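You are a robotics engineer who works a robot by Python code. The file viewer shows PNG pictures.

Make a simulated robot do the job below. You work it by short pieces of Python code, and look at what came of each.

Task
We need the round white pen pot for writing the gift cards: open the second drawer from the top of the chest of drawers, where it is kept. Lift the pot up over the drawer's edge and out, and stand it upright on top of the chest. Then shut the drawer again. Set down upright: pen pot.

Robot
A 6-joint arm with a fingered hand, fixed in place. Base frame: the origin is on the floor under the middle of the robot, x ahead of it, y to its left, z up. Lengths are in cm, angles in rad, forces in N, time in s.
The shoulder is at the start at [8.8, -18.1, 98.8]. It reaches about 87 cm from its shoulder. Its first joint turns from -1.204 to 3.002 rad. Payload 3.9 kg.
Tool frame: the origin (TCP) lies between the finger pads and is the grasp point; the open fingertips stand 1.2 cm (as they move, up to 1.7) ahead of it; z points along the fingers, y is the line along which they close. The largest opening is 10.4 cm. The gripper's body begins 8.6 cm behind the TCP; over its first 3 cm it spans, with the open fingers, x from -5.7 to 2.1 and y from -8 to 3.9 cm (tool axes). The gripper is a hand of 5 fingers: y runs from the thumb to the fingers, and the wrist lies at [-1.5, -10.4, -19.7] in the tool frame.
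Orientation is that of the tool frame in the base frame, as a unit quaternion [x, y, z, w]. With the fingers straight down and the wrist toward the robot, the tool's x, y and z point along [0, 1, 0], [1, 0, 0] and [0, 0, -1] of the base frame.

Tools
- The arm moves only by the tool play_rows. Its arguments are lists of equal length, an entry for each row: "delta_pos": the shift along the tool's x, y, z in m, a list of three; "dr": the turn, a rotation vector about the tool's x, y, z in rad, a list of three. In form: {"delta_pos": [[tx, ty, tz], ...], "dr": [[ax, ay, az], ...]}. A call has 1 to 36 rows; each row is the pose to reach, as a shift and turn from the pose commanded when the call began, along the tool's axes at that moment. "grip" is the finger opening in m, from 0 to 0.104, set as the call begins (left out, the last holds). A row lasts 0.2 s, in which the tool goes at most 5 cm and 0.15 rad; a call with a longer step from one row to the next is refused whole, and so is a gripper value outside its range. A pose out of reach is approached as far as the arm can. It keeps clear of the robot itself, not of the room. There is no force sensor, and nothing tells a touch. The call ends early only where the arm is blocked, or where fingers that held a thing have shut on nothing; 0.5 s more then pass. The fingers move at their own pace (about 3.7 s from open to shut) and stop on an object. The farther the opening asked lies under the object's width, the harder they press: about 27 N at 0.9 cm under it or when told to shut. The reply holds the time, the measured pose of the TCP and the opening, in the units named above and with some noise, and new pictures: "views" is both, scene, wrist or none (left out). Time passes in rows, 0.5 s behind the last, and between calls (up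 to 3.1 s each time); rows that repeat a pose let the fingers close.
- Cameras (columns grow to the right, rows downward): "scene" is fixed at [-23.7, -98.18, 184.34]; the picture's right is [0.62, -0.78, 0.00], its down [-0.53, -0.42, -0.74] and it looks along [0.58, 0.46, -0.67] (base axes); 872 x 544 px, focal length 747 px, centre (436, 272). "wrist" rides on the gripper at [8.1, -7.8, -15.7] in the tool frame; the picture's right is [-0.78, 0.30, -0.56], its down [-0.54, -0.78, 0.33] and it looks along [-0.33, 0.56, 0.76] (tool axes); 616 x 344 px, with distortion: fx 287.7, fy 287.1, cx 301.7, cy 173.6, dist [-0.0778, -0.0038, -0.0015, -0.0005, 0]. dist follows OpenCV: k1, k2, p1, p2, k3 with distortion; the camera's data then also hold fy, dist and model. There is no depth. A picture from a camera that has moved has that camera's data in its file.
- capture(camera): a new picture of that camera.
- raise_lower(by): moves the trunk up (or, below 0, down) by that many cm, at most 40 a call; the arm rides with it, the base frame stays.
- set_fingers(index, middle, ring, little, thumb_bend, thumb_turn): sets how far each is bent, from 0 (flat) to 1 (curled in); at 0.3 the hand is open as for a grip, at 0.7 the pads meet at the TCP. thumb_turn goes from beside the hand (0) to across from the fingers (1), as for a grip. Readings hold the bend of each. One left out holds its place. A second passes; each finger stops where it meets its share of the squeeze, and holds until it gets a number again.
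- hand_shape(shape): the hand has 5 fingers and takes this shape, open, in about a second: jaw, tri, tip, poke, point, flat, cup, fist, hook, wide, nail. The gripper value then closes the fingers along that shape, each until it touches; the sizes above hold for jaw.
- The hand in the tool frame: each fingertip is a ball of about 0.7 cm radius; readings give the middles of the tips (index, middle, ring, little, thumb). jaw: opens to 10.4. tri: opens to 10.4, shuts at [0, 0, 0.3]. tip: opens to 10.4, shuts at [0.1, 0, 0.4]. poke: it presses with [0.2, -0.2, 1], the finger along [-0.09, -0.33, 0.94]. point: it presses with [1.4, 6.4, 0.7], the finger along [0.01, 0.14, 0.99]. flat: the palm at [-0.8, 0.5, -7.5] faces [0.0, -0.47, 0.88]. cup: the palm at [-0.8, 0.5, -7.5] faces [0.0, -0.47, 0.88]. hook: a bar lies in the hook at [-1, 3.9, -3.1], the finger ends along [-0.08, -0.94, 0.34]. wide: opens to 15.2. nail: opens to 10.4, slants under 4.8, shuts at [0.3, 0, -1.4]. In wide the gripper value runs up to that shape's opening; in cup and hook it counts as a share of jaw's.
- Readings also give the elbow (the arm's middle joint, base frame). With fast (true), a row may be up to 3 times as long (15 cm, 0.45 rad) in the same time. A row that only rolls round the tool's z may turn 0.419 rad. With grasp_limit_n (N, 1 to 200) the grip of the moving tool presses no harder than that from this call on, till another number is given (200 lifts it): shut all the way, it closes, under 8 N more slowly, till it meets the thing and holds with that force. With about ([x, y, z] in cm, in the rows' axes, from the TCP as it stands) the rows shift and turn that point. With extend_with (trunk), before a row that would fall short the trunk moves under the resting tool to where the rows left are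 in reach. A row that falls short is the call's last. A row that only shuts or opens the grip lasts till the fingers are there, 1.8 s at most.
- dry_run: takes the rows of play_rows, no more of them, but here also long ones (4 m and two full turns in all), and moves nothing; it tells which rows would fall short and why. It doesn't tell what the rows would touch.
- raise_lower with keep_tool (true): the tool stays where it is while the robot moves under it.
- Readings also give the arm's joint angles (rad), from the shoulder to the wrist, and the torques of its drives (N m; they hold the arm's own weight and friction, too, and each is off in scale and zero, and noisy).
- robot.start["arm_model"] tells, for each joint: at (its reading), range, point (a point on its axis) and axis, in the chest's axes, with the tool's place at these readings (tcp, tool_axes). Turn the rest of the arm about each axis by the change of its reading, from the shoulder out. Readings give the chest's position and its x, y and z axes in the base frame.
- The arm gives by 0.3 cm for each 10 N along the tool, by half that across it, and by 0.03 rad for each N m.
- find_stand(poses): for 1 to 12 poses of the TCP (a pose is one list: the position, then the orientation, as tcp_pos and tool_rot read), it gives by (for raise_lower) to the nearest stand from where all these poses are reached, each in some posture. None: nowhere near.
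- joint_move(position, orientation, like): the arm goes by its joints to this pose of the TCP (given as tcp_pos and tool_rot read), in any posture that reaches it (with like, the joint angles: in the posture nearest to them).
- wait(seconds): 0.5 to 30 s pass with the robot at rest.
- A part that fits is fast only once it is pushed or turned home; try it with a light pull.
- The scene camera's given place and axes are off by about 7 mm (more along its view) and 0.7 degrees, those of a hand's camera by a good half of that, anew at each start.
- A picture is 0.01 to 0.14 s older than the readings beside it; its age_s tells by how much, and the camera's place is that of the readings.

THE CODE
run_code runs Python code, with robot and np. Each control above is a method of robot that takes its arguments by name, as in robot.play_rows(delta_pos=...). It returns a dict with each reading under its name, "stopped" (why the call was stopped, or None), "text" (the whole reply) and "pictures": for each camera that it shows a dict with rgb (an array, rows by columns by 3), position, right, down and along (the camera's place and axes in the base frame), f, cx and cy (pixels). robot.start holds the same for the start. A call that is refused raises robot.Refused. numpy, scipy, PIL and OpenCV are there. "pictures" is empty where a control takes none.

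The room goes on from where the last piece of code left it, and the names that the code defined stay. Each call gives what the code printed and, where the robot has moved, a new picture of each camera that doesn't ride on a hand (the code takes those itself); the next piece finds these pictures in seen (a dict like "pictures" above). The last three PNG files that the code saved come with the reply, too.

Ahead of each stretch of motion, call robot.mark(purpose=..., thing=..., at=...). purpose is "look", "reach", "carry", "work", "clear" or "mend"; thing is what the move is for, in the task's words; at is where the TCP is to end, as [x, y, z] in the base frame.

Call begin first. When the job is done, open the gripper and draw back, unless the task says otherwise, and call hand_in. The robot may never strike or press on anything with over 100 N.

Request:
begin()

```text
The code runs in /workdir/runs/start0.
time: 0.0
tcp_pos: [28.4, -39.42, 118.16]
tool_rot: [0.707, 0.707, -0.001, 0.0]
opening: 10.35
shape: jaw
bend: [0.3, 0.3, 0.3, 0.3, 0.3, 0.97]
fingertips: [[0.59, 5.74, 0.32], [-1.14, 5.86, 0.4], [-2.84, 5.89, -0.05], [-4.28, 5.76, -1.9], [-0.06, -5.86, 0.23]]
joint angles: [1.082, 2.506, 0.0, 1.859, 2.506, -1.47, 0.168]
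joint torques: [-2.07, 6.68, -0.21, -5.4, -0.8, 0.77, 0.01]
elbow: [-7.81, -37.54, 120.06]
trunk travel left (down, up): [-11.4, 34.3]
chest position: [5.08, -0.3, 99.87]
chest axes: [[0.9536, 0.001, -0.301], [0.0, 1.0, 0.0033], [0.301, -0.0032, 0.9536]]
at 0 s; pictures: scene
```

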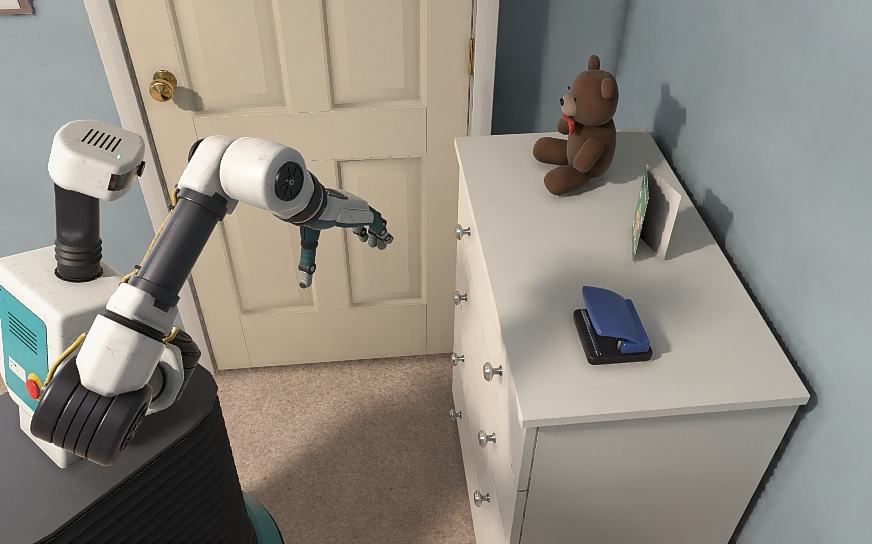

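```python
import numpy as np, cv2
from PIL import Image
s=robot.start
for k,v in s.items():
    if k not in('pictures',): print(k,':',v)
for c,p in s['pictures'].items():
    print(c,{k:v for k,v in p.items() if k!='rgb'})
r=robot.capture(camera='wrist')
print(r['text'])
p=r['pictures']['wrist']
print({k:v for k,v in p.items() if k!='rgb'})
W0=p
S0=s['pictures']['scene']
Image.fromarray(p['rgb']).resize((1232,688),Image.LANCZOS).save('w0.png')
Image.fromarray(S0['rgb']).crop((400,0,872,544)).resize((472*2,544*2),Image.LANCZOS).save('s0.png')
```

```text
stopped : None
text : time: 0.0
tcp_pos: [28.4, -39.42, 118.16]
tool_rot: [0.707, 0.707, -0.001, 0.0]
opening: 10.35
shape: jaw
bend: [0.3, 0.3, 0.3, 0.3, 0.3, 0.97]
fingertips: [[0.59, 5.74, 0.32], [-1.14, 5.86, 0.4], [-2.84, 5.89, -0.05], [-4.28, 5.76, -1.9], [-0.06, -5.86, 0.23]]
joint angles: [1.082, 2.506, 0.0, 1.859, 2.506, -1.47, 0.168]
joint torques: [-2.07, 6.68, -0.21, -5.4, -0.8, 0.77, 0.01]
elbow: [-7.81, -37.54, 120.06]
trunk travel left (down, up): [-11.4, 34.3]
chest position: [5.08, -0.3, 99.87]
chest axes: [[0.9536, 0.001, -0.301], [0.0, 1.0, 0.0033], [0.301, -0.0032, 0.9536]]
time : 0.0
tcp_pos : [28.4, -39.42, 118.16]
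tool_rot : [0.707, 0.707, -0.001, 0.0]
opening : 10.35
shape : jaw
bend : [0.3, 0.3, 0.3, 0.3, 0.3, 0.97]
fingertips : [[0.59, 5.74, 0.32], [-1.14, 5.86, 0.4], [-2.84, 5.89, -0.05], [-4.28, 5.76, -1.9], [-0.06, -5.86, 0.23]]
joint angles : [1.082, 2.506, 0.0, 1.859, 2.506, -1.47, 0.168]
joint torques : [-2.07, 6.68, -0.21, -5.4, -0.8, 0.77, 0.01]
elbow : [-7.81, -37.54, 120.06]
trunk travel left (down, up) : [-11.4, 34.3]
chest position : [5.08, -0.3, 99.87]
chest axes : [[0.9536, 0.001, -0.301], [0.0, 1.0, 0.0033], [0.301, -0.0032, 0.9536]]
arm_model : {'at': [1.08123, 2.50717, 0.0, 1.85825, 2.50647, -1.46904, 0.16668], 'range': [[-1.15192, 2.96706], [-0.40143, 2.56563], [0.0, 0.0], [0.03491, 2.51327], [-2.86234, 2.86234], [-2.00713, 2.00713], [-3.00197, 3.00197]], 'point': [[3.88, -10.83, 0.12], [3.87, -17.8, 0.14], [-3.19, -23.67, 3.91], [-18.28, -37.35, 15.35], [-13.6, -37.39, 24.36], [0.43, -39.97, 40.47], [4.91, -40.01, 37.28]], 'axis': [[-0.001, -1.0, 0.0032], [-0.4695, -0.0023, -0.8829], [0.0, 0.0, 0.0], [-0.5225, 0.8068, 0.2757], [0.652, 0.1697, 0.739], [0.0947, -0.9852, 0.1427], [0.8147, -0.0057, -0.5799]], 'slides': [False, False, False, False, False, False, False], 'tcp': [16.33, -38.62, 24.8], 'tool_axes': [[0.0015, 1.0, -0.0076], [0.9534, 0.0008, 0.3016], [0.3016, -0.0077, -0.9534]]}
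scene {'position': array([-23.7 , -98.18, 184.34]), 'right': array([ 0.623 , -0.7822,  0.    ]), 'down': array([-0.5255, -0.4186, -0.7407]), 'along': array([ 0.5794,  0.4615, -0.6718]), 'f': 747.3, 'cx': 436.0, 'cy': 272.0, 'age_s': 0.101}
wrist {'position': array([ 20.54, -31.23, 134.02]), 'right': array([ 0.2952, -0.776 ,  0.5574]), 'down': array([-0.7775, -0.5342, -0.3319]), 'along': array([ 0.5553, -0.3355, -0.761 ]), 'f': 287.7, 'cx': 301.7, 'cy': 173.6, 'fy': 287.1, 'dist': array([-0.0778, -0.0038, -0.0015, -0.0005,  0.    ]), 'model': 'radial', 'age_s': 0.096}
taken
{'position': array([ 20.54, -31.23, 134.02]), 'right': array([ 0.2952, -0.776 ,  0.5574]), 'down': array([-0.7775, -0.5342, -0.3319]), 'along': array([ 0.5553, -0.3355, -0.761 ]), 'f': 287.7, 'cx': 301.7, 'cy': 173.6, 'fy': 287.1, 'dist': array([-0.0778, -0.0038, -0.0015, -0.0005,  0.    ]), 'model': 'radial', 'age_s': 0.096}
at 0 s; pictures: w0.png, s0.png
```

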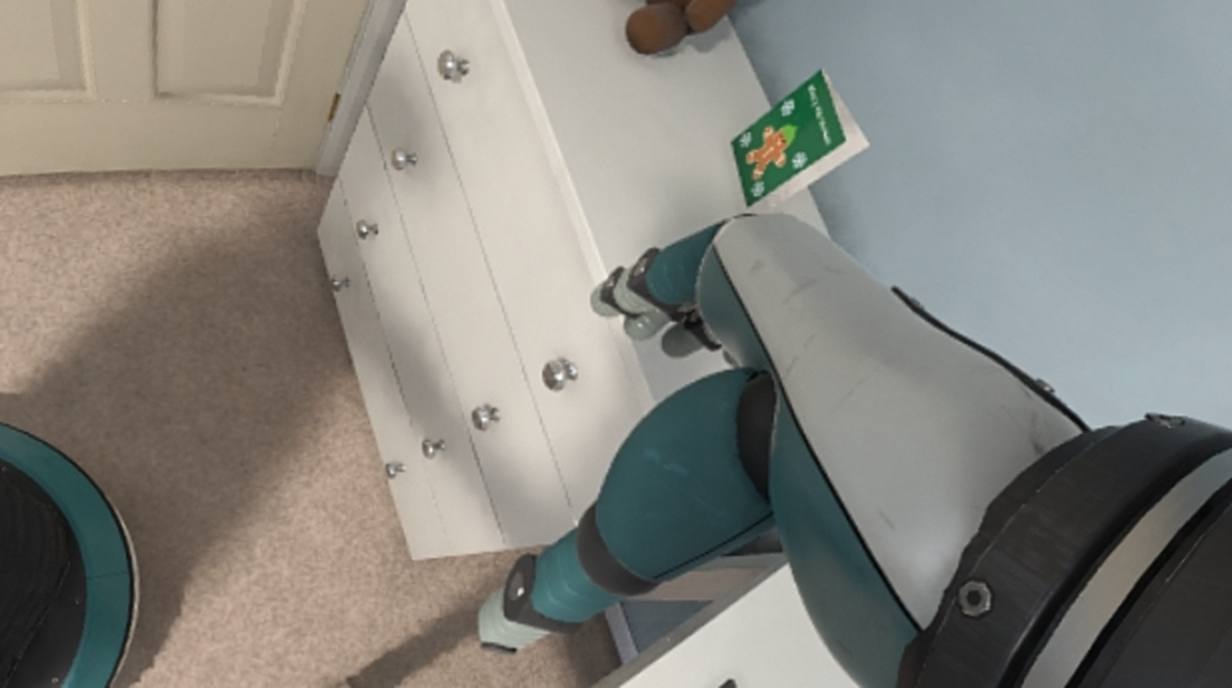

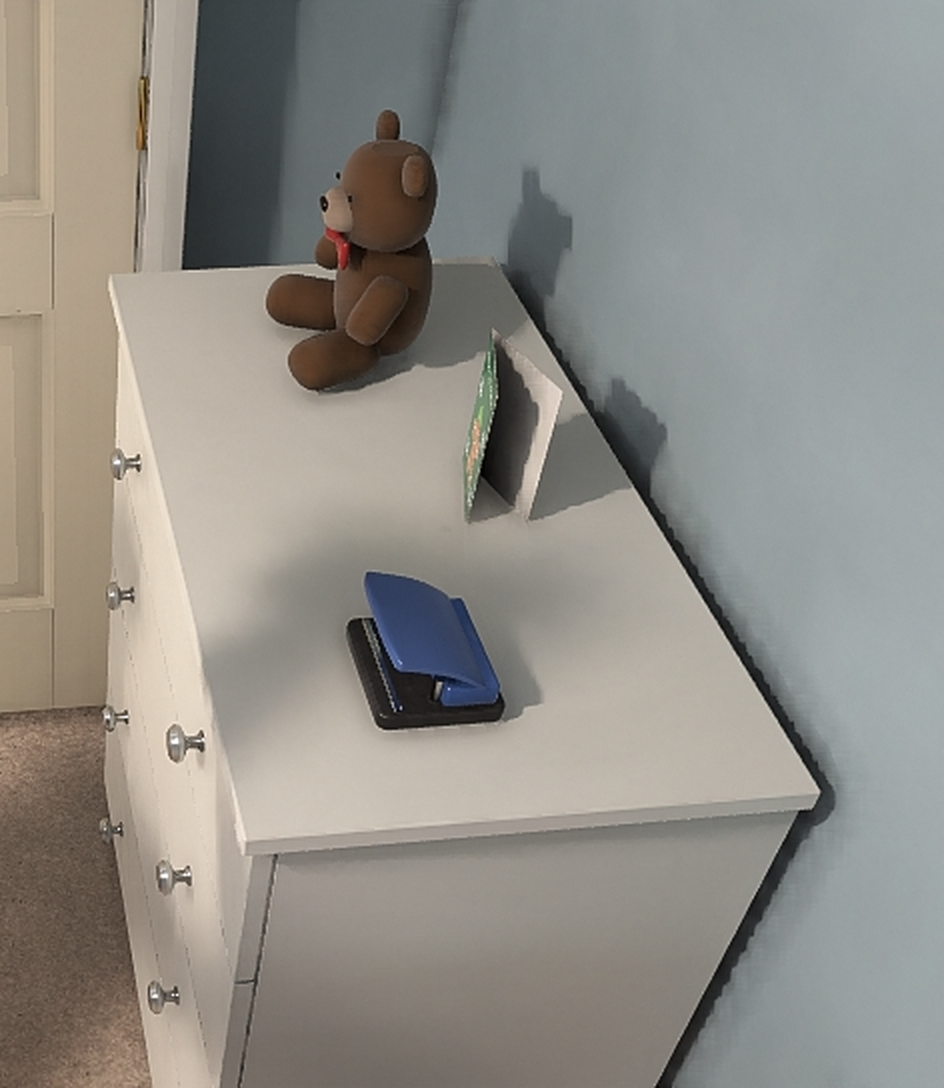

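```python
from scipy.spatial.transform import Rotation as R
def ray(p,u,v):
    if 'dist' in p:
        K=np.array([[p['f'],0,p['cx']],[0,p['fy'],p['cy']],[0,0,1]])
        x,y=cv2.undistortPointsIter(np.array([[[u,v]]],float),K,np.array(p['dist']),None,None,(3,100,1e-9))[0,0]
    else:
        x,y=(u-p['cx'])/p['f'],(v-p['cy'])/p['f']
    d=p['along']+x*p['right']+y*p['down']
    return np.array(p['position'],float),d/np.linalg.norm(d)
def proj(p,X):
    X=np.atleast_2d(X).astype(float)-p['position']
    c=np.stack([X@p['right'],X@p['down'],X@p['along']],1)
    if 'dist' in p:
        K=np.array([[p['f'],0,p['cx']],[0,p['fy'],p['cy']],[0,0,1]])
        return cv2.projectPoints(c,np.zeros(3),np.zeros(3),K,np.array(p['dist']))[0][:,0]
    return np.stack([p['cx']+p['f']*c[:,0]/c[:,2],p['cy']+p['f']*c[:,1]/c[:,2]],1)
def tri(rs):
    A=np.zeros((3,3));b=np.zeros(3)
    for o,d in rs:
        M=np.eye(3)-np.outer(d,d);A+=M;b+=M@o
    X=np.linalg.solve(A,b)
    return X,[float(np.linalg.norm(np.cross(X-o,d))) for o,d in rs]
def onz(p,u,v,z):
    o,d=ray(p,u,v);return o+d*(z-o[2])/d[2]
def crop(p,box,k,name):
    im=Image.fromarray(p['rgb']).crop(box);im=im.resize((im.width*k,im.height*k),Image.BICUBIC);im.save(name)
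np.set_printoptions(precision=2,suppress=True)
w=[(451,66),(401,159),(365,229),(337,283),(557,375),(484,417),(431,447),(393,469)]
sc=[(120,464),(115,596),(111,717),(106,829),(178,743),(166,877),(156,996)]
for a,b in zip(w,sc):
    print(tri([ray(W0,a[0]/2-.25,a[1]/2-.25),ray(S0,400+b[0]/2-.25,b[1]/2-.25)]))
crop(S0,(440,200,540,320),9,'a.png');crop(S0,(450,350,550,470),9,'b.png');crop(W0,(150,0,350,290),4,'c.png')
```

```text
(array([ 82.04, -21.11,  79.49]), [1.1744829594948167, 1.1744829594948396])
(array([ 83.14, -20.38,  57.33]), [1.059389634393315, 1.0593896343933178])
(array([ 83.74, -19.9 ,  33.75]), [0.9041245013118219, 0.904124501311823])
(array([ 83.98, -19.37,   8.41]), [0.7903252280883301, 0.7903252280883246])
(array([ 52.19, -50.57,  79.97]), [0.7180161269119149, 0.7180161269119184])
(array([ 52.29, -50.39,  59.06]), [0.7924117149608004, 0.7924117149608363])
(array([ 52.45, -50.11,  36.17]), [0.7446979373252324, 0.7446979373252299])
at 0 s; pictures: a.png, b.png, c.png
```

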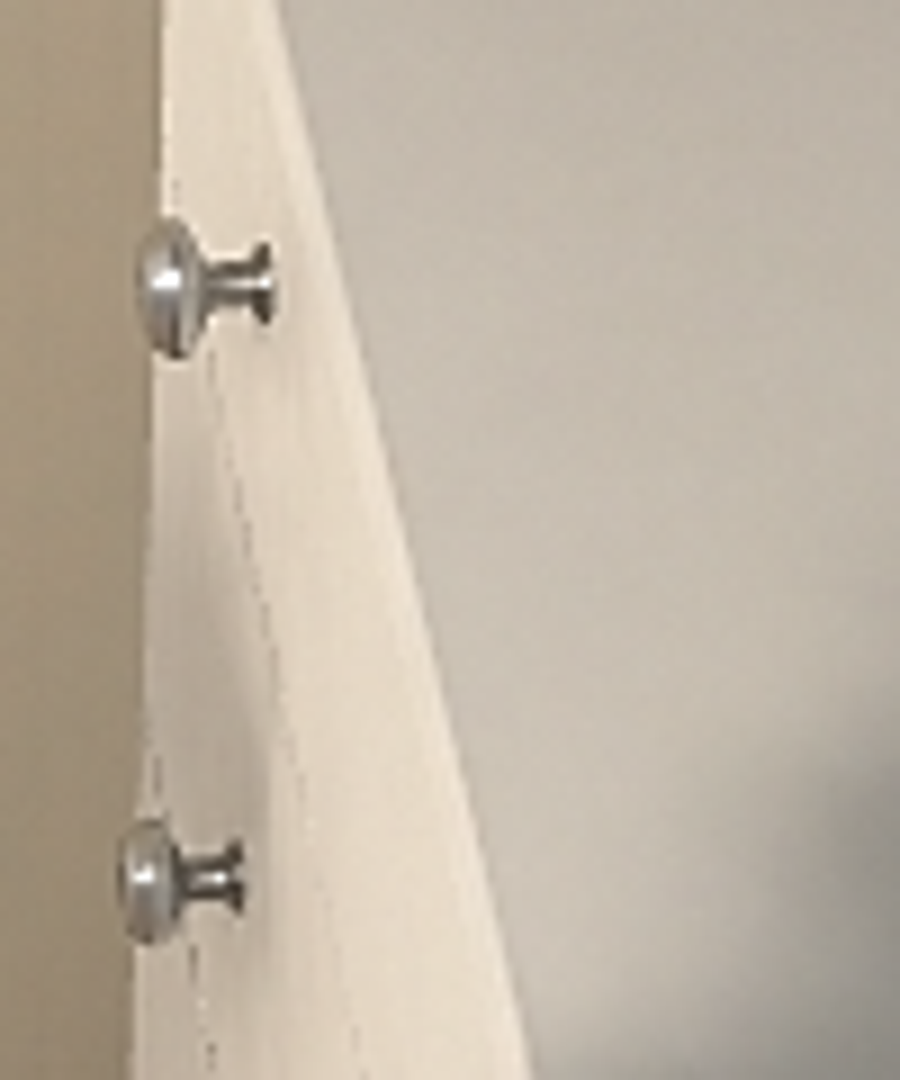

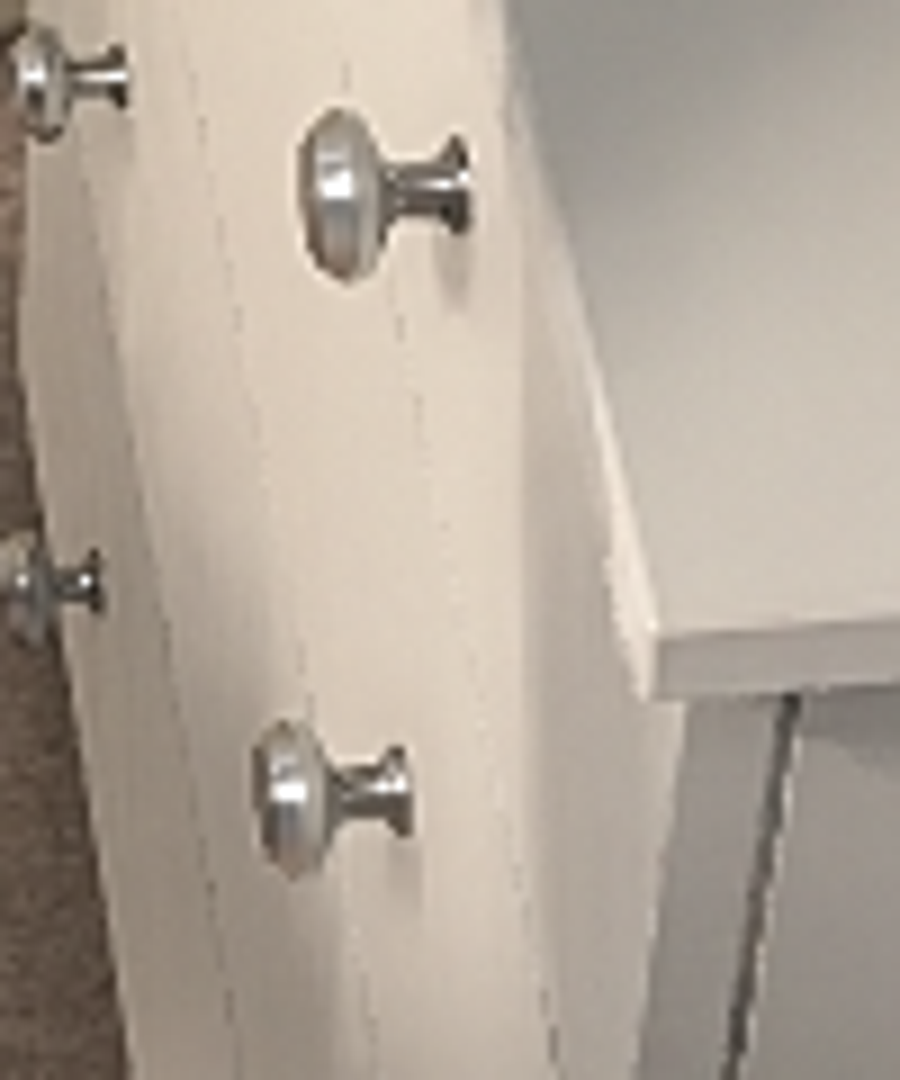

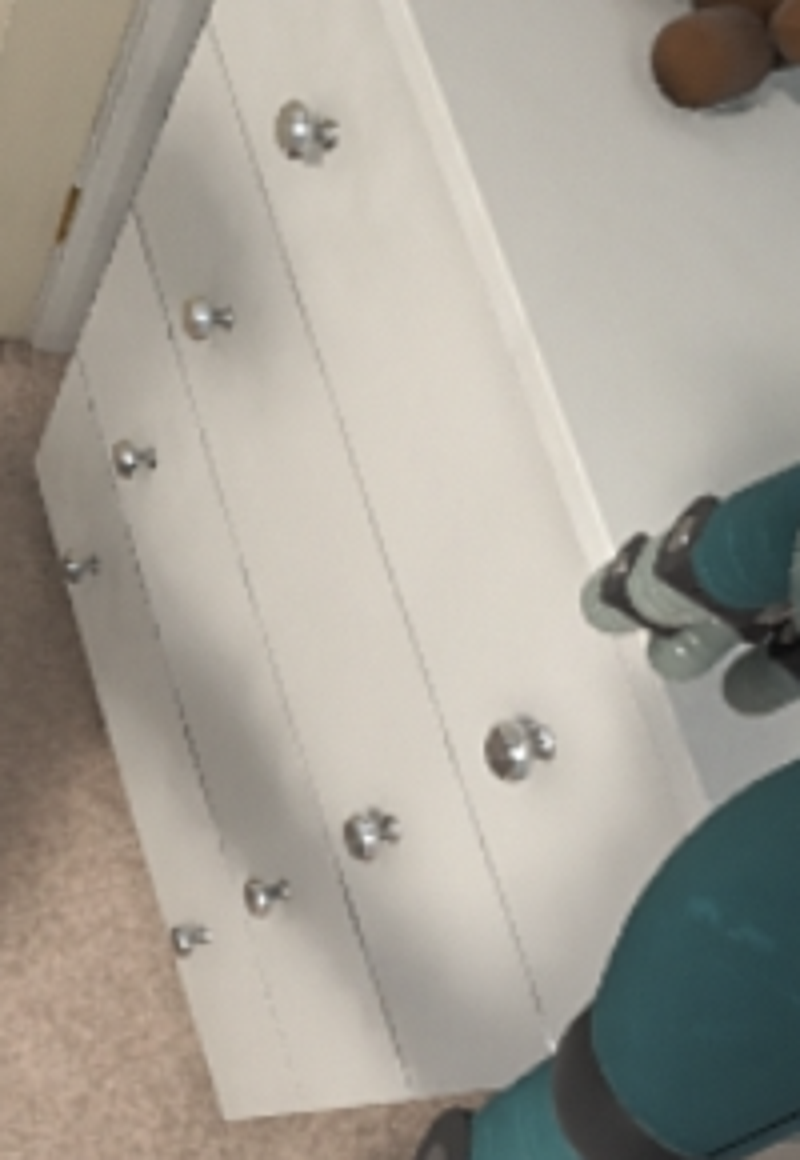

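```python
crop(S0,(280,190,410,300),8,'a.png');crop(S0,(440,110,680,170),5,'b.png');crop(S0,(500,380,830,544),4,'c.png')
def Rm(r): return R.from_quat(r['tool_rot']).as_matrix()
tips=np.array(s['fingertips'])@Rm(s).T+s['tcp_pos']
print(proj(S0,tips));print(proj(W0,tips))
print((proj(S0,tips)+.5-[280,190])*8)
```

```text
[[362.47 229.71]
 [372.16 234.56]
 [381.21 236.76]
 [387.81 230.92]
 [306.19 274.38]]
[[313.1  159.  ]
 [329.34 170.08]
 [348.41 179.11]
 [377.29 182.53]
 [267.28 316.03]]
[[663.73 321.67]
 [741.32 360.45]
 [813.68 378.1 ]
 [866.49 331.33]
 [213.56 679.  ]]
at 0 s; pictures: a.png, b.png, c.png
```

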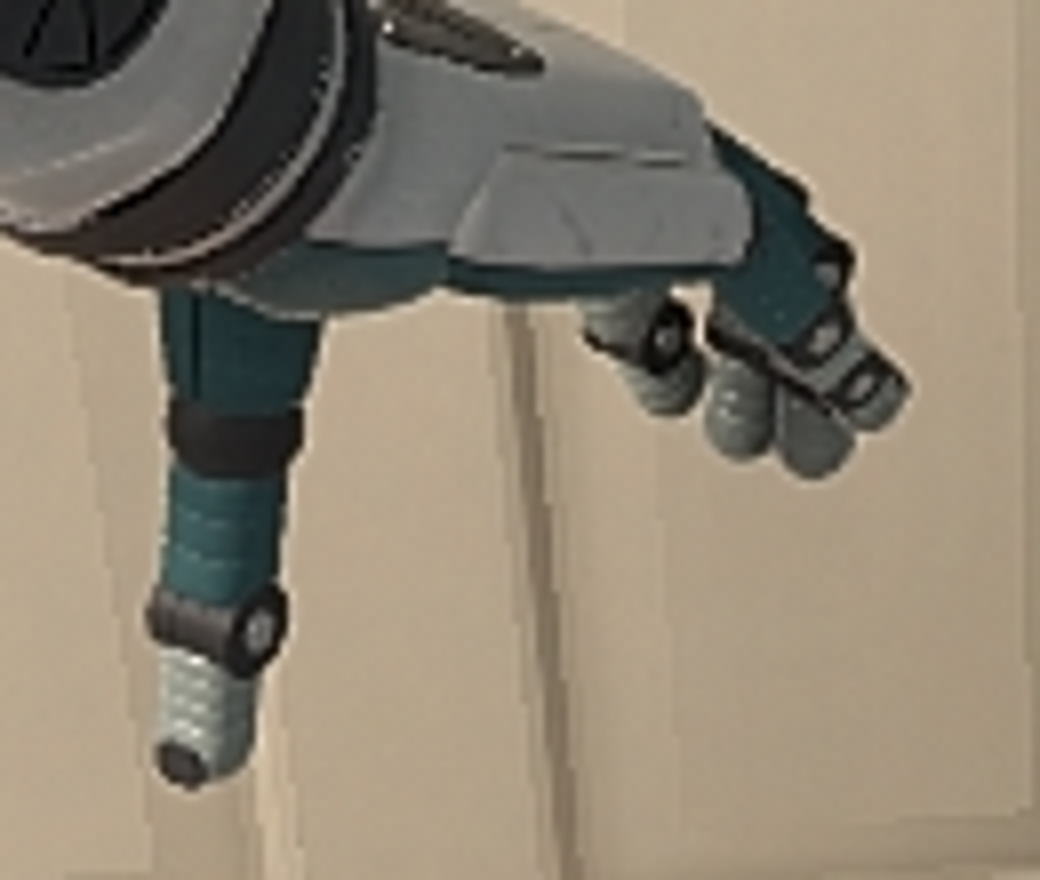

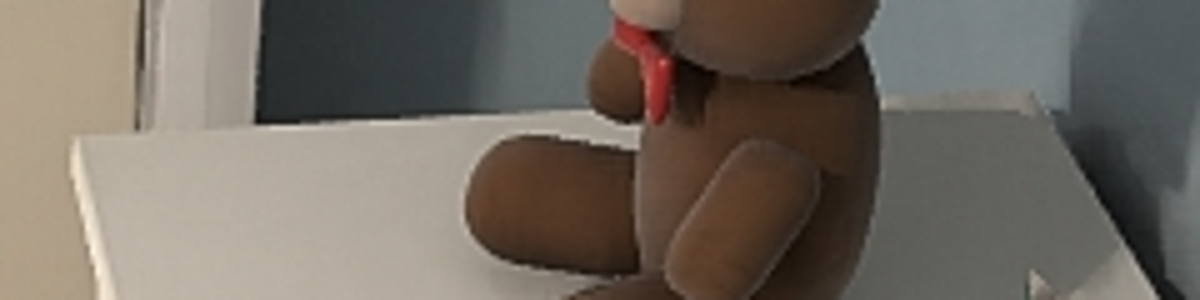

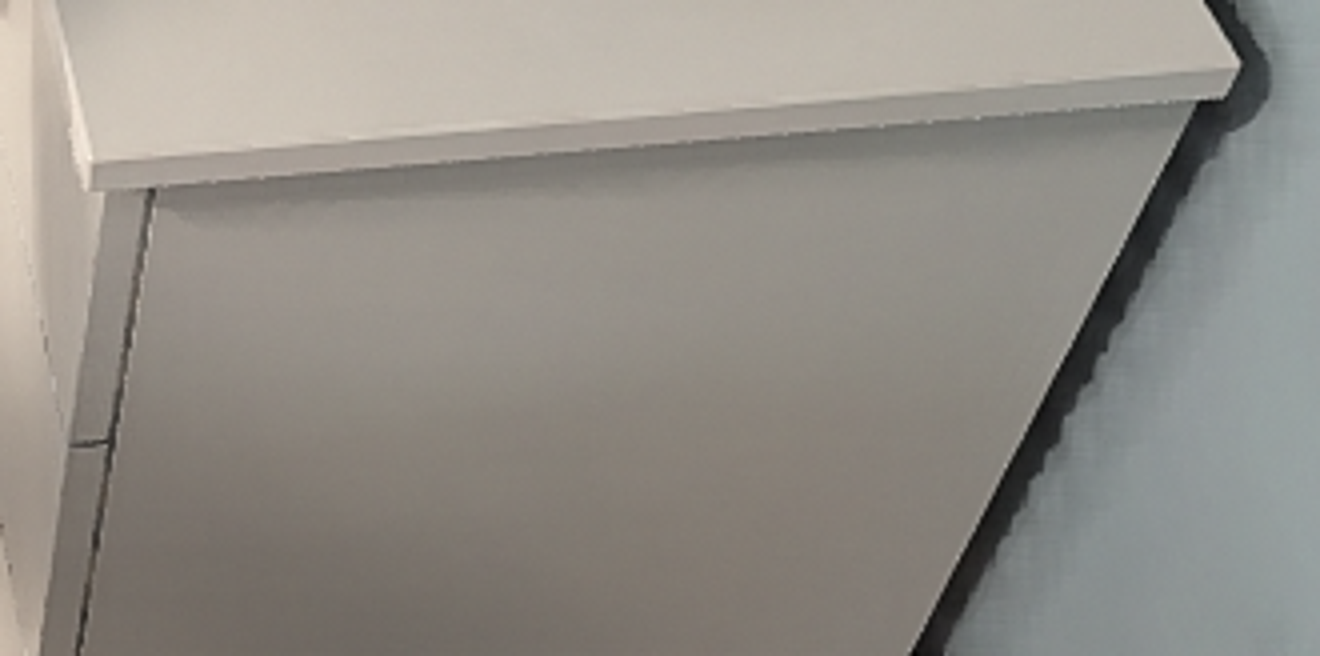

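```python
crop(W0,(220,120,380,340),5,'a.png')
from scipy.optimize import least_squares
def corr(p,d):
    q=dict(p);A=np.stack([p['right'],p['down'],p['along']],1)
    q['position']=p['position']+A@d[:3]
    B=A@R.from_rotvec(d[3:]).as_matrix()
    q['right'],q['down'],q['along']=B.T
    return q
def cp(x,y,box,k): return np.array([box[0]+x/k-.5,box[1]+y/k-.5])
# chest frame: a along front (near->far), n outward normal
names=['x','y','yaw','sp','z2','dz','kn','top','hw','ov','dep','hwf']
x0=np.array([67,-35,0.78,42,59,22,2.5,92,40,1,42,39]+[0]*12,float)
def P(x,a,n,z):
    A=np.array([np.cos(x[2]),np.sin(x[2]),0]);N=np.array([-A[1],A[0],0])
    return np.array([x[0],x[1],0])+a*A+n*N+[0,0,z]
def knob(x,side,i,n=None): return P(x,side*x[3]/2,x[6] if n is None else n,x[4]+(2-i)*x[5])
obs=[]
for (side,i,uv) in [(1,1,cp(173,288,(440,200),9)),(1,2,cp(148,882,(440,200),9)),(1,3,cp(40,82,(450,350),9)),(1,4,cp(28,588,(450,350),9)),(-1,1,cp(341,195,(450,350),9)),(-1,2,cp(291,799,(450,350),9)),(-1,3,cp(156,996,(400,0),2))]:
    obs.append((S0,'s',lambda x,side=side,i=i:knob(x,side,i),uv,.5))
for (side,i,uv) in [(1,1,cp(265,284,(440,200),9)),(1,2,cp(236,878,(440,200),9)),(1,3,cp(120,77,(450,350),9)),(-1,1,cp(460,186,(450,350),9)),(-1,2,cp(402,792,(450,350),9))]:
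    obs.append((S0,'s',lambda x,side=side,i=i:knob(x,side,i,0),uv,.5))
for (side,i,a,b) in [(1,1,300,129),(1,2,201,317),(1,3,128,458),(1,4,76,567),(-1,1,510,750),(-1,2,364,835),(-1,3,261,896),(-1,4,185,940)]:
    obs.append((W0,'w',lambda x,side=side,i=i:knob(x,side,i),cp(a,b,(150,0),4),.5))
obs.append((S0,'s',lambda x:P(x,-x[8],x[9],x[7]),cp(92,163,(500,380),4),.5))
obs.append((S0,'s',lambda x:P(x,-x[8],-x[10],x[7]),cp(1241,66,(500,380),4),.5))
obs.append((S0,'s',lambda x:P(x,x[8],x[9],x[7]),cp(78,138,(440,110),5),.7))
obs.append((S0,'s',lambda x:P(x,x[8],-x[10],x[7]),cp(1030,91,(440,110),5),1))
obs.append((S0,'s',lambda x:P(x,-x[11],0,x[4]+x[5]/2),cp(69,446,(500,380),4),3))
for t,(a,b) in zip(tips,[(668,380),(742,425),(815,440),(873,398),(208,745)]):
    obs.append((S0,'s',lambda x,t=t:t,cp(a,b,(280,190),8),1.2))
for t,(a,b) in zip(tips[:3],[(610,600),(678,652),(755,684)]):
    obs.append((W0,'w',lambda x,t=t:t,cp(a,b,(150,0),4),2.5))
def res(x):
    o=[]
    for p,c,f,uv,sg in obs:
        q=corr(p,x[12:18] if c=='s' else x[18:24])
        o+=list((proj(q,f(x))[0]-uv)/sg)
    o+=list(x[12:18]/[.5,.5,.8,.008,.008,.008])+list(x[18:24]/[.3,.3,.45,.005,.005,.005])
    return np.array(o)
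sol=least_squares(res,x0,x_scale='jac');X=sol.x
sd=np.sqrt(np.diag(np.linalg.inv(sol.jac.T@sol.jac)))
for n,a,b in zip(names,X,sd):print(n,round(a,3),round(b,3))
np.set_printoptions(precision=3)
print(X[12:18],X[18:]);print(res(X).round(1))
print(knob(X,-1,2),knob(X,1,2))
Wc=corr(W0,X[18:]);Sc=corr(S0,X[12:18])
print(proj(Wc,[P(X,-X[11],0,0),P(X,X[11],0,0)]),cp(226,1119,(150,0),4),cp(37,460,(150,0),4))
```

```text
x 66.635 0.347
y -38.339 0.185
yaw 0.783 0.004
sp 39.866 0.298
z2 62.784 0.51
dz 20.741 0.171
kn 2.334 0.065
top 94.78 0.312
hw 39.84 0.301
ov 0.887 0.097
dep 43.703 0.338
hwf 38.236 0.627
[-0.207  0.144  0.041  0.013  0.002 -0.007] [ 0.538  0.595  0.262 -0.004  0.009 -0.002]
[-0.5 -1.5  0.3  5.   0.3  1.1 -0.6 -8.9  0.4 -3.2  0.3  3.  -0.2  1.
  0.3 -1.9  0.4  4.5  0.7  0.9 -0.1 -3.2 -0.8  2.6 -0.1 -0.7 -1.8  3.4
  0.2  1.1  1.6 -3.6  1.6 -0.8 -2.4  1.6 -1.   0.4  1.8 -1.2  0.2 -0.2
  0.1  0.1 -0.5  0.3 -0.3 -0.1 -0.5  0.1 -0.3  0.8  0.   0.2 -0.1  0.6
 -0.5  0.1  0.4 -0.4  0.7  0.2  0.6 -0.4  0.6  0.2 -0.4  0.3  0.1  1.6
  0.3 -0.9  1.8  2.   0.6 -0.7  1.7 -0.5]
[ 50.863 -50.748  62.784] [ 79.114 -22.621  62.784]
[[200.673 279.83 ]
 [155.602 123.049]] [206.   279.25] [158.75 114.5 ]
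at 0 s; pictures: a.png
```

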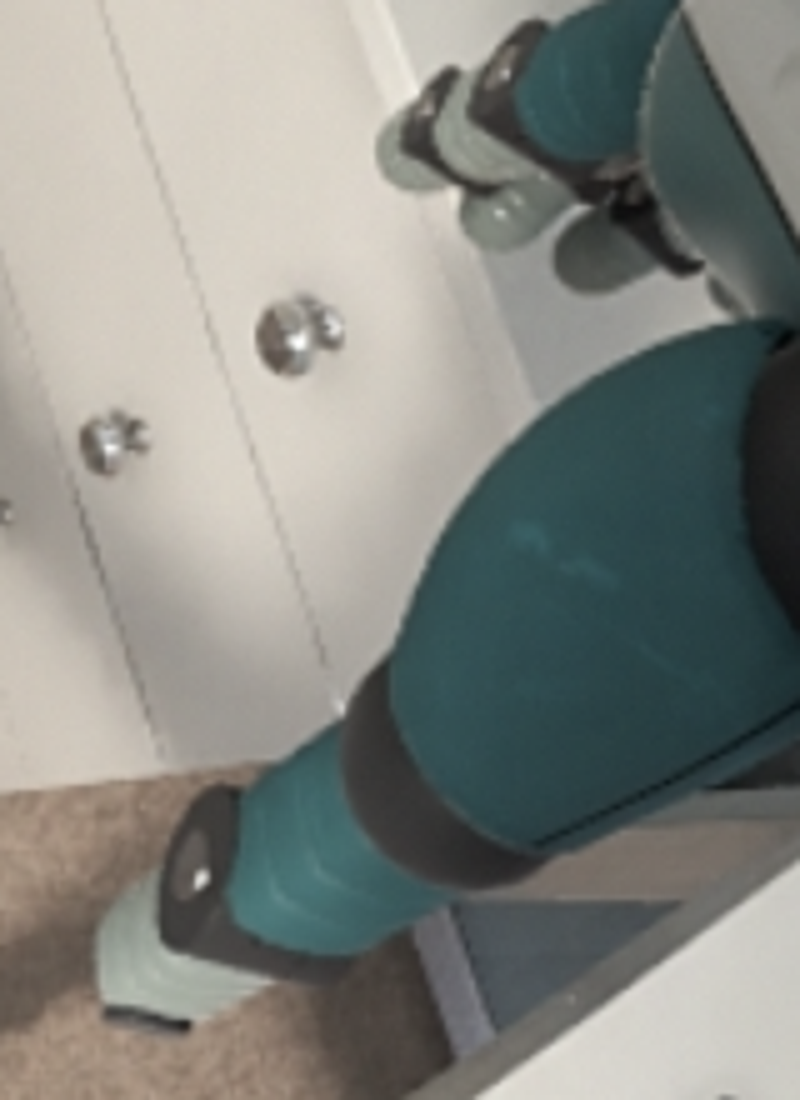

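```python
def knob(x,side,i,n=None): return P(x,side*x[3]/2,x[6] if n is None else n,{1:x[4]+x[5],2:x[4],3:x[24],4:x[25]}[i])
obs=[o for o in obs if o[4]!=3]
x0=np.r_[X[:24],40,20]
def res2(x): return np.r_[res(x),x[11]-38.5]
sol=least_squares(res2,x0,x_scale='jac');X=sol.x
sd=np.sqrt(np.diag(np.linalg.inv(sol.jac.T@sol.jac)))
for n,a,b in zip(names,X,sd):print(n,round(a,3),round(b,3))
print(X[12:18],X[18:]);print(res(X).round(1))
print(knob(X,-1,2),knob(X,1,2))
Wc=corr(W0,X[18:24]);Sc=corr(S0,X[12:18])
A=np.array([np.cos(X[2]),np.sin(X[2]),0]);N=np.array([-A[1],A[0],0]);O=np.array([X[0],X[1],0]);Z=np.array([0,0,1.])
def loc(p): p=np.array(p)-O;return np.array([p@A,p@N,p[2]])
def onn(p,u,v,n=0):
    o,d=ray(p,u,v);return o+d*(n-(o-O)@N)/(d@N)
for a,b in [(226,1119),(37,460),(213,25),(134,210),(78,352),(410,1085),(541,1010)]: print(loc(onn(Wc,*cp(a,b,(150,0),4))))
print(loc(onn(Sc,*cp(69,446,(500,380),4))))
print('robot',loc([0,0,0]),'shoulder',loc([8.8,-18.1,98.8]),'tcp',loc(s['tcp_pos']))
print('knob dia',158/9/747*((knob(X,-1,2)-Sc['position'])@Sc['along']))
for nm,uv in dict(punch1=(591,365),punch2=(652,360),punch3=(573,313),card=(634,260),card2=(664,259),bear=(558,194),bear2=(540,162)).items(): print(nm,loc(onz(Sc,*uv,X[7])))
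for z in(0,10,20,30):print([onz(Wc,u,v,z) for u,v in [(68,290),(45,240),(0,211),(57,343)]])
```

```text
x 66.625 0.347
y -38.305 0.185
yaw 0.783 0.004
sp 40.029 0.3
z2 63.178 0.509
dz 19.869 0.181
kn 2.322 0.065
top 94.614 0.314
hw 39.79 0.3
ov 0.851 0.097
dep 43.802 0.338
hwf 38.5 1.0
[-0.173 -0.071  0.048  0.011  0.002 -0.007] [ 0.606  0.517  0.232 -0.006  0.006 -0.003 41.855 18.802]
[-0.7  0.   0.4  0.4  0.3 -0.1 -0.8  0.1  0.2 -0.1  0.7 -0.1 -0.1  0.9
  0.  -0.4  0.4 -0.   0.6 -0.4 -0.4 -0.1 -0.5 -0.6 -0.9  0.3 -0.2  0.3
  0.9  0.   0.3 -0.2  0.3  0.2 -0.1  0.3 -0.1 -0.3 -0.3 -0.2  0.1 -0.1
 -0.1  0.1 -0.3  0.2  0.2 -0.3 -0.3  0.7  0.1  0.1 -0.   0.4 -0.5 -0.
  0.4 -0.4  0.7  0.3  0.5 -0.3  0.6  0.2 -0.3 -0.1  0.1  1.4  0.2 -0.9
  2.   1.7  0.5 -1.3  1.2 -0.5]
[ 50.805 -50.784  63.178] [ 79.167 -22.535  63.178]
[-38.586  -0.      6.589]
[38.534  0.     7.273]
[37.598  0.    73.628]
[38.149 -0.    52.211]
[38.365  0.    29.943]
[-37.607  -0.     52.789]
[-34.258   0.     73.601]
[-39.132   0.     74.504]
robot [-20.174  74.156   0.   ] shoulder [-26.712  55.122  98.8  ] tcp [-27.87   26.185 118.16 ]
knob dia 3.4326502087804562
punch1 [-30.244 -12.072  94.614]
punch2 [-30.199 -22.087  94.614]
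punch3 [-18.454 -12.078  94.614]
card [ -5.961 -26.7    94.614]
card2 [ -6.237 -32.328  94.614]
bear [ 15.873 -17.46   94.614]
bear2 [ 27.921 -16.276  94.614]
[array([ 15.446, -22.3  ,   0.   ]), array([27.068, -5.851,  0.   ]), array([28.167, 12.837,  0.   ]), array([ -1.791, -28.444,   0.   ])]
[array([ 15.819, -23.028,  10.   ]), array([26.574, -7.807, 10.   ]), array([27.591,  9.487, 10.   ]), array([ -0.132, -28.713,  10.   ])]
[array([ 16.192, -23.756,  20.   ]), array([26.08 , -9.762, 20.   ]), array([27.015,  6.137, 20.   ]), array([  1.527, -28.983,  20.   ])]
[array([ 16.565, -24.484,  30.   ]), array([ 25.585, -11.717,  30.   ]), array([26.439,  2.788, 30.   ]), array([  3.187, -29.252,  30.   ])]
at 0 s; pictures: none, as the robot has not moved
```

```python
am=s['arm_model'];q0=np.array(am['at']);rng=np.array(am['range']);PT=np.array(am['point']);AX=np.array(am['axis'])
T0=np.array(am['tool_axes']).T
print(np.array(s['chest axes']).T@T0, np.array(s['chest axes']).T@am['tcp']+s['chest position'])
def chest(r): return np.array(r['chest position']),np.array(r['chest axes']).T
def fk(q,ch):
    Rr=np.eye(3);t=np.zeros(3);pts=[]
    for i in range(7):
        pts.append(Rr@PT[i]+t)
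        if i==2: continue
        Ri=R.from_rotvec(AX[i]/np.linalg.norm(AX[i])*(q[i]-q0[i])).as_matrix()
        t=t+Rr@(PT[i]-Ri@PT[i]);Rr=Rr@Ri
    c,C=ch
    return C@(Rr@am['tcp']+t)+c,C@Rr@T0,np.array(pts)@C.T+c
idx=[0,1,3,4,5,6]
def ik(p,M,qi,ch):
    def f(v):
        q=np.zeros(7);q[idx]=v
        a,b,_=fk(q,ch)
        return np.r_[a-p,30*R.from_matrix(M.T@b).as_rotvec()]
    so=least_squares(f,np.clip(np.array(qi)[idx],rng[idx,0]+1e-3,rng[idx,1]-1e-3),bounds=(rng[idx,0],rng[idx,1]),max_nfev=60)
    q=np.zeros(7);q[idx]=so.x
    return q,np.linalg.norm(so.fun)
def allik(p,M,ch,n=14):
    out=[];g=np.random.default_rng(0)
    for k in range(n):
        q,e=ik(p,M,rng[:,0]+g.random(7)*(rng[:,1]-rng[:,0]),ch)
        if e<.1 and not any(np.abs(q-o).max()<.05 for o in out): out.append(q)
    return out
def Wp(a,n,z): return O+a*A+n*N+z*Z
def kori(roll,tilt,yaw=0):
    # roll 0: handshake (x up, y right); tilt: fingers downward
    M=np.stack([Z,-A,-N],1)
    return R.from_rotvec(Z*np.radians(yaw)).as_matrix()@R.from_rotvec(A*np.radians(tilt)).as_matrix()@M@R.from_rotvec([0,0,np.radians(roll)]).as_matrix()
ch0=chest(s)
np.set_printoptions(precision=2,linewidth=160)
print(kori(0,30),np.linalg.det(kori(0,30)))
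for roll,tilt in [(0,0),(0,30),(0,45),(-45,30),(-90,0),(-90,30),(90,0)]:
    for n in (2,30):
        for q in allik(Wp(-20,n,63.2),kori(roll,tilt),ch0,8):
            pts=fk(q,ch0)[2]
            print(roll,tilt,n,q,'el',loc(pts[3]),'wr',loc(pts[5]),pts[5])
```

```text
[[-0.001  1.     0.001]
 [ 1.     0.001 -0.004]
 [-0.004  0.001 -1.   ]] [ 28.117 -38.983 118.477]
[[ 0.35 -0.71  0.61]
 [-0.35 -0.71 -0.61]
 [ 0.87 -0.   -0.5 ]] 1.0000000000000002
0 0 2 [ 0.4   0.25  0.    1.18 -1.38 -1.34 -2.85] el [-28.34  45.13  67.13] wr [-9.56 21.72 61.69] [ 44.52 -29.66  61.69]
0 0 30 [-0.22 -0.26  0.    1.73 -1.88 -1.4  -2.77] el [-30.3   70.65  69.63] wr [-9.57 49.72 61.69] [24.76 -9.82 61.69]
0 30 2 [ 0.43  0.27  0.    1.49 -0.88 -1.51  2.73] el [-28.06  43.87  67.55] wr [-9.56 19.83 71.75] [ 45.86 -31.    71.75]
0 45 2 [ 0.52  0.31  0.    1.53 -0.67 -1.68  2.47] el [-27.04  41.14  68.64] wr [-9.56 17.01 76.08] [ 47.85 -33.    76.08]
-90 0 2 [ 0.23  0.35  0.    1.33  0.97  1.15 -0.74] el [-34.31  46.47  67.61] wr [-21.5   21.73  52.77] [ 36.06 -38.08  52.77]
-90 0 30 [-0.34 -0.17  0.    1.8   0.45  1.27 -0.7 ] el [-35.07  71.31  71.  ] wr [-21.5   49.73  52.77] [ 16.3  -18.24  52.77]
-90 30 2 [ 0.05  0.57  0.    1.48 -1.47 -0.86  2.14] el [-42.32  45.41  71.11] wr [-21.5   24.3   64.02] [ 34.24 -36.26  64.02]
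-90 30 2 [ 0.01  0.7   0.    1.89  2.07  1.01 -1.44] el [-44.98  43.07  73.79] wr [-21.5   24.3   64.03] [ 34.24 -36.26  64.03]
-90 30 30 [-0.54  0.06  0.    1.98 -2.03 -0.97  2.22] el [-44.15  69.83  74.64] wr [-21.5   52.3   64.02] [ 14.48 -16.43  64.02]
-90 30 30 [-0.57 -0.27  0.    2.35  1.03  0.64 -1.21] el [-36.46  77.36  76.11] wr [-21.5   52.3   64.03] [ 14.48 -16.42  64.03]
90 0 2 [ 0.16  0.49  0.    1.82 -0.29 -1.11 -2.08] el [-38.59  44.85  69.5 ] wr [-18.49  21.73  73.63] [ 38.19 -35.96  73.63]
at 0 s; pictures: none, as the robot has not moved
```

```python
def pose(p,M): return [float(v) for v in np.r_[p,R.from_matrix(M).as_quat()]]
for roll,tilt,yaw in [(0,0,0),(0,20,0),(0,30,15),(-45,15,10),(-60,15,10),(-90,0,0),(-90,15,0),(-90,15,15),(-90,30,0),(-120,15,0),(90,0,0),(90,0,20),(45,10,20)]:
    M=kori(roll,tilt,yaw)
    o=[]
    for nmax in (26,32,38):
        r=robot.find_stand(poses=[pose(Wp(-20,n,63.2),M) for n in np.linspace(2,nmax,5)])
        o.append(r['text'].replace('\n',' | ')[:100])
    print(roll,tilt,yaw,o)
```

```text
0 0 0 ['by: None', 'by: None', 'by: None']
0 20 0 ['by: None', 'by: None', 'by: None']
0 30 15 ['by: 10.0', 'by: None', 'by: None']
-45 15 10 ['by: None', 'by: None', 'by: None']
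-60 15 10 ['by: None', 'by: None', 'by: None']
-90 0 0 ['by: -10.0', 'by: None', 'by: None']
-90 15 0 ['by: None', 'by: None', 'by: None']
-90 15 15 ['by: 0.0', 'by: None', 'by: None']
-90 30 0 ['by: None', 'by: None', 'by: None']
-120 15 0 ['by: 0.0', 'by: None', 'by: None']
90 0 0 ['by: 10.0', 'by: None', 'by: None']
90 0 20 ['by: 0.0', 'by: None', 'by: None']
45 10 20 ['by: 10.0', 'by: None', 'by: None']
at 0 s; pictures: scene
```

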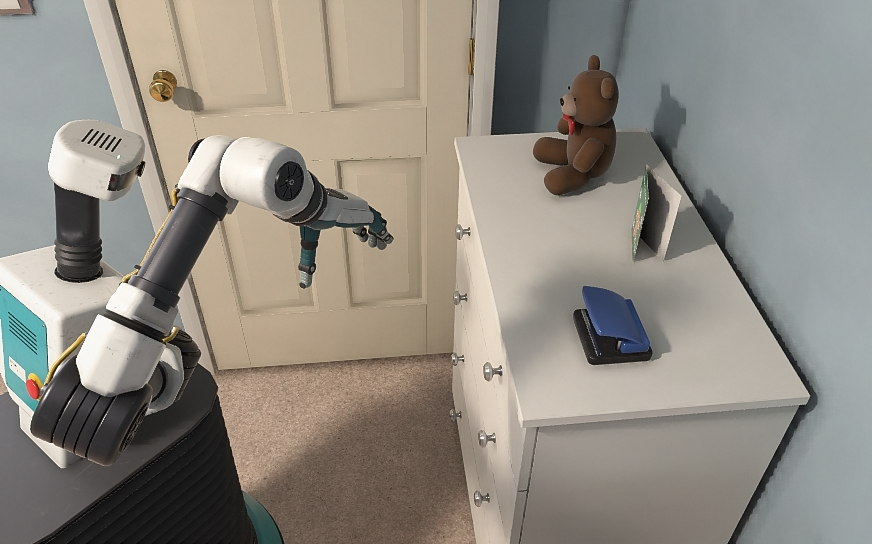

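```python
import time
t=time.time()
for roll,tilt,yaw in [(0,30,30),(0,45,30),(0,45,45),(0,20,40),(-30,35,30),(-45,30,30),(-60,30,30),(-90,15,30),(-90,30,20),(-90,30,35),(-90,45,20),(90,0,30),(90,0,40),(90,15,25),(70,15,25),(45,25,25),(45,30,35),(30,40,25)]:
    M=kori(roll,tilt,yaw)
    o=[]
    for nmax in (26,30,34,38):
        r=robot.find_stand(poses=[pose(Wp(-20,n,63.2),M) for n in (nmax,2,nmax/2)])
        o.append(r['by'])
        if r['by'] is None:break
    print(roll,tilt,yaw,o,round(time.time()-t))
    if time.time()-t>100:break
```

```text
0 30 30 [10.0, None] 0
0 45 30 [10.0, 10.0, None] 1
0 45 45 [0.0, 10.0, 10.0, None] 1
0 20 40 [0.0, None] 1
-30 35 30 [0.0, None] 2
-45 30 30 [0.0, None] 2
-60 30 30 [0.0, 0.0, None] 2
-90 15 30 [0.0, 0.0, 0.0, 0.0] 3
-90 30 20 [0.0, 0.0, None] 3
-90 30 35 [0.0, 0.0, 0.0, 0.0] 4
-90 45 20 [0.0, 0.0, 0.0, None] 4
90 0 30 [0.0, 0.0, 10.0, None] 5
90 0 40 [10.0, 10.0, 10.0, 10.0] 5
90 15 25 [10.0, 10.0, None] 6
70 15 25 [20.0, 10.0, 10.0, None] 6
45 25 25 [None] 6
45 30 35 [None] 6
30 40 25 [10.0, 10.0, 10.0, None] 7
at 0 s; pictures: scene
```

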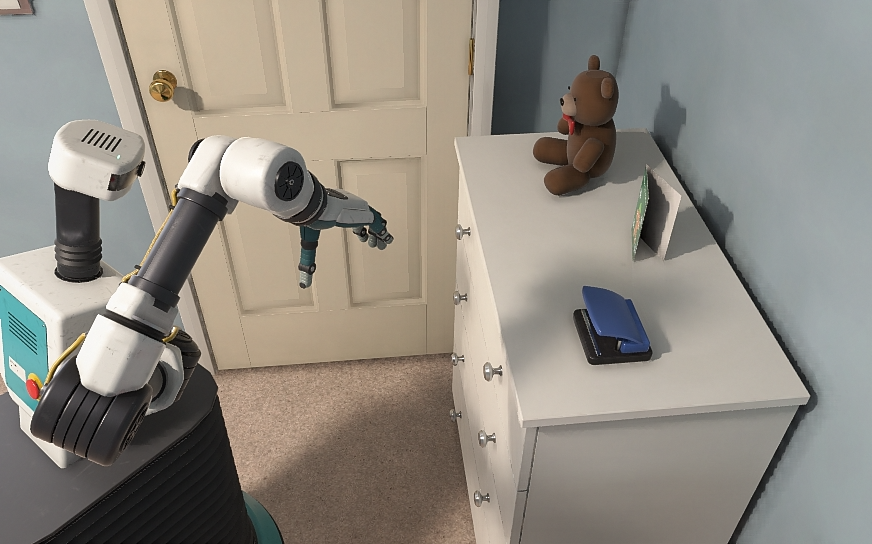

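```python
for roll,tilt,yaw in [(-120,0,10),(-120,10,10),(-135,0,0),(-135,10,0),(-135,10,10),(-150,0,0),(-150,15,0),(-150,15,8),(180,0,0),(180,15,0),(150,0,0),(135,0,10),(120,0,15)]:
    M=kori(roll,tilt,yaw)
    o=[]
    for nmax in (26,30,34,38):
        r=robot.find_stand(poses=[pose(Wp(-20,n,63.2),M) for n in (nmax,2,nmax/2)])
        o.append(r['by'])
        if r['by'] is None:break
    print(roll,tilt,yaw,o)
    for q in allik(Wp(-20,2,63.2),M,ch0,10):
        L=[q];e=0
        for n in range(4,35,2):
            q,e1=ik(Wp(-20,n,63.2),M,q,ch0);L.append(q);e=max(e,e1)
        print('    ',L[0],L[8],L[-1],round(e,2))
Md=np.array([[0,1,0],[1,0,0],[0,0,-1.]]).T
for a in(-20,0,20):
  for yw in (-30,):
    M=R.from_rotvec(Z*np.radians(yw)).as_matrix()@Md
    print(a,yw,allik(Wp(a,15,64),M,ch0,10))
```

```text
-120 0 10 [-10.0, -10.0, -10.0, None]
     [ 0.13  0.7   0.    1.05 -2.43 -1.11  2.64] [-0.28  0.59  0.    1.49 -2.34 -1.21  2.35] [-0.55  0.32  0.    1.71 -2.58 -1.31  2.28] 0.0
     [ 0.09  0.51  0.    1.35  0.69  0.96 -0.78] [-0.3   0.33  0.    1.78  0.63  1.   -0.98] [-0.56 -0.07  0.    1.86  0.16  1.15 -0.84] 0.0
-120 10 10 [0.0, 0.0, 0.0, None]
     [-0.03  0.62  0.    1.6   1.03  0.76 -0.98] [-0.4   0.42  0.    1.99  0.92  0.83 -1.16] [-0.65 -0.1   0.    2.02  0.2   0.92 -0.81] 0.0
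-135 0 0 [-10.0, -10.0, None]
     [ 0.06  0.71  0.    1.18 -2.31 -0.96  2.23] [-0.31  0.58  0.    1.59 -2.25 -1.08  1.95] [-0.59  0.28  0.    1.79 -2.55 -1.17  1.93] 0.0
     [ 0.03  0.54  0.    1.53  0.9   0.8  -1.27] [-0.34  0.32  0.    1.91  0.76  0.85 -1.42] [-0.59 -0.15  0.    1.94  0.15  0.99 -1.14] 0.0
-135 10 0 [0.0, 0.0, None]
     [-0.02  0.77  0.    1.33 -2.1  -0.79  2.16] [-0.39  0.63  0.    1.72 -2.06 -0.95  1.88] [-0.66  0.28  0.    1.91 -2.43 -1.01  1.91] 0.0
     [-0.07  0.69  0.    1.74  1.36  0.68 -1.53] [-0.43  0.45  0.    2.11  1.17  0.76 -1.66] [-0.67 -0.2   0.    2.09  0.17  0.77 -1.09] 0.0
-135 10 10 [0.0, 0.0, 0.0, None]
     [-0.05  0.87  0.    1.28 -2.29 -0.81  2.45] [-0.44  0.77  0.    1.69 -2.14 -0.97  2.08] [-0.7   0.45  0.    1.9  -2.46 -1.03  2.03] 0.0
     [-0.09  0.71  0.    1.65  1.02  0.66 -1.13] [-0.48  0.56  0.    2.05  1.01  0.76 -1.4 ] [-0.71 -0.03  0.    2.08  0.16  0.8  -0.98] 0.0
-150 0 0 [0.0, 0.0, 0.0, None]
     [-0.01  0.8   0.    1.28 -2.29 -0.81  2.03] [-0.38  0.67  0.    1.68 -2.18 -0.95  1.71] [-0.66  0.34  0.    1.88 -2.51 -1.02  1.69] 0.0
     [-0.05  0.64  0.    1.64  1.03  0.65 -1.55] [-0.42  0.43  0.    2.03  0.93  0.72 -1.74] [-0.66 -0.13  0.    2.03  0.1   0.82 -1.31] 0.0
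-150 15 0 [0.0, 0.0, None]
     [-0.12  0.92  0.    1.45 -1.95 -0.59  1.94] [-0.49  0.77  0.    1.84 -1.84 -0.8   1.6 ] [-0.76  0.38  0.    2.04 -2.28 -0.81  1.63] 0.0
     [-0.18  0.93  0.    1.87  1.79  0.61 -1.89] [-0.54  0.78  0.    2.26  1.66  0.8  -2.07] [-0.75 -0.18  0.    2.24  0.15  0.49 -1.23] 0.0
-150 15 8 [0.0, 0.0, 0.0, 0.0]
     [-0.15  1.01  0.    1.41 -2.16 -0.62  2.24] [-0.55  0.92  0.    1.81 -1.92 -0.84  1.79] [-0.79  0.54  0.    2.03 -2.29 -0.84  1.73] 0.0
     [-0.21  0.95  0.    1.81  1.48  0.54 -1.57] [-0.61  0.88  0.    2.22  1.52  0.79 -1.87] [-0.79 -0.01  0.    2.23  0.18  0.52 -1.16] 0.0
180 0 0 [0.0, 0.0, 0.0, None]
     [-0.13  0.96  0.    1.45 -2.07 -0.5   1.51] [-0.51  0.82  0.    1.84 -1.87 -0.71  1.08] [-0.77  0.43  0.    2.05 -2.29 -0.71  1.09] 0.0
     [-0.19  0.96  0.    1.86  1.79  0.5  -2.43] [-0.56  0.84  0.    2.26  1.71  0.72 -2.64] [-0.76 -0.14  0.    2.22  0.04  0.42 -1.67] 0.0
180 15 0 [0.0, 0.0, 0.0, 0.0]
     [-0.22  1.12  0.    1.55 -1.7  -0.34  1.46] [-0.63  1.01  0.    1.98 -1.45 -0.68  0.98] [-0.84  0.5   0.    2.19 -1.94 -0.55  0.94] 0.0
     [-0.27  1.28  0.    1.93  2.3   0.53 -2.46] [-0.68  1.33  0.    2.37  2.16  1.02 -2.51] [-0.87  0.33  0.    2.51  1.56  0.4  -2.76] 1.72
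150 0 0 [0.0, 0.0, 0.0, None]
     [-0.17  0.92  0.    1.61 -1.18 -0.27  0.17] [-0.53  0.76  0.    2.02 -1.23 -0.54 -0.01] [-0.81  0.28  0.    2.19 -1.84 -0.41  0.14] 0.0
     [-0.19  1.22  0.    1.91  2.65  0.52  2.88] [-0.56  1.18  0.    2.37  2.39  0.94  2.94] [-0.81  0.32  0.    2.51  1.95  0.47  2.58] 1.64
135 0 10 [0.0, 0.0, 0.0, 0.0]
     [-0.22  0.99  0.    1.67 -0.74 -0.19 -0.46] [-0.64  0.97  0.    2.07 -1.06 -0.55 -0.26] [-0.85  0.33  0.    2.24 -1.53 -0.32 -0.4 ] 0.0
     [-0.25  1.37  0.    1.88  2.82  0.42  2.62] [-0.67  1.5   0.    2.38  2.49  1.01  2.89] [-0.82  0.57  0.    2.51  2.19  0.58  2.28] 2.65
120 0 15 [0.0, 0.0, 10.0, None]
     [-0.21  0.96  0.    1.81 -0.14 -0.38 -1.34] [-0.62  0.9   0.    2.15 -0.73 -0.58 -0.89] [-0.78 -0.22  0.    2.5  -0.07 -0.38 -2.56] 0.0
-20 -30 []
0 -30 [array([ 0.58, -0.01,  0.  ,  1.9 , -0.31, -1.59,  0.42])]
20 -30 [array([ 0.97, -0.3 ,  0.  ,  1.17, -0.63, -1.33,  0.64]), array([ 0.96, -0.06,  0.  ,  1.39,  2.77,  1.47, -2.67])]
at 0 s; pictures: scene
```

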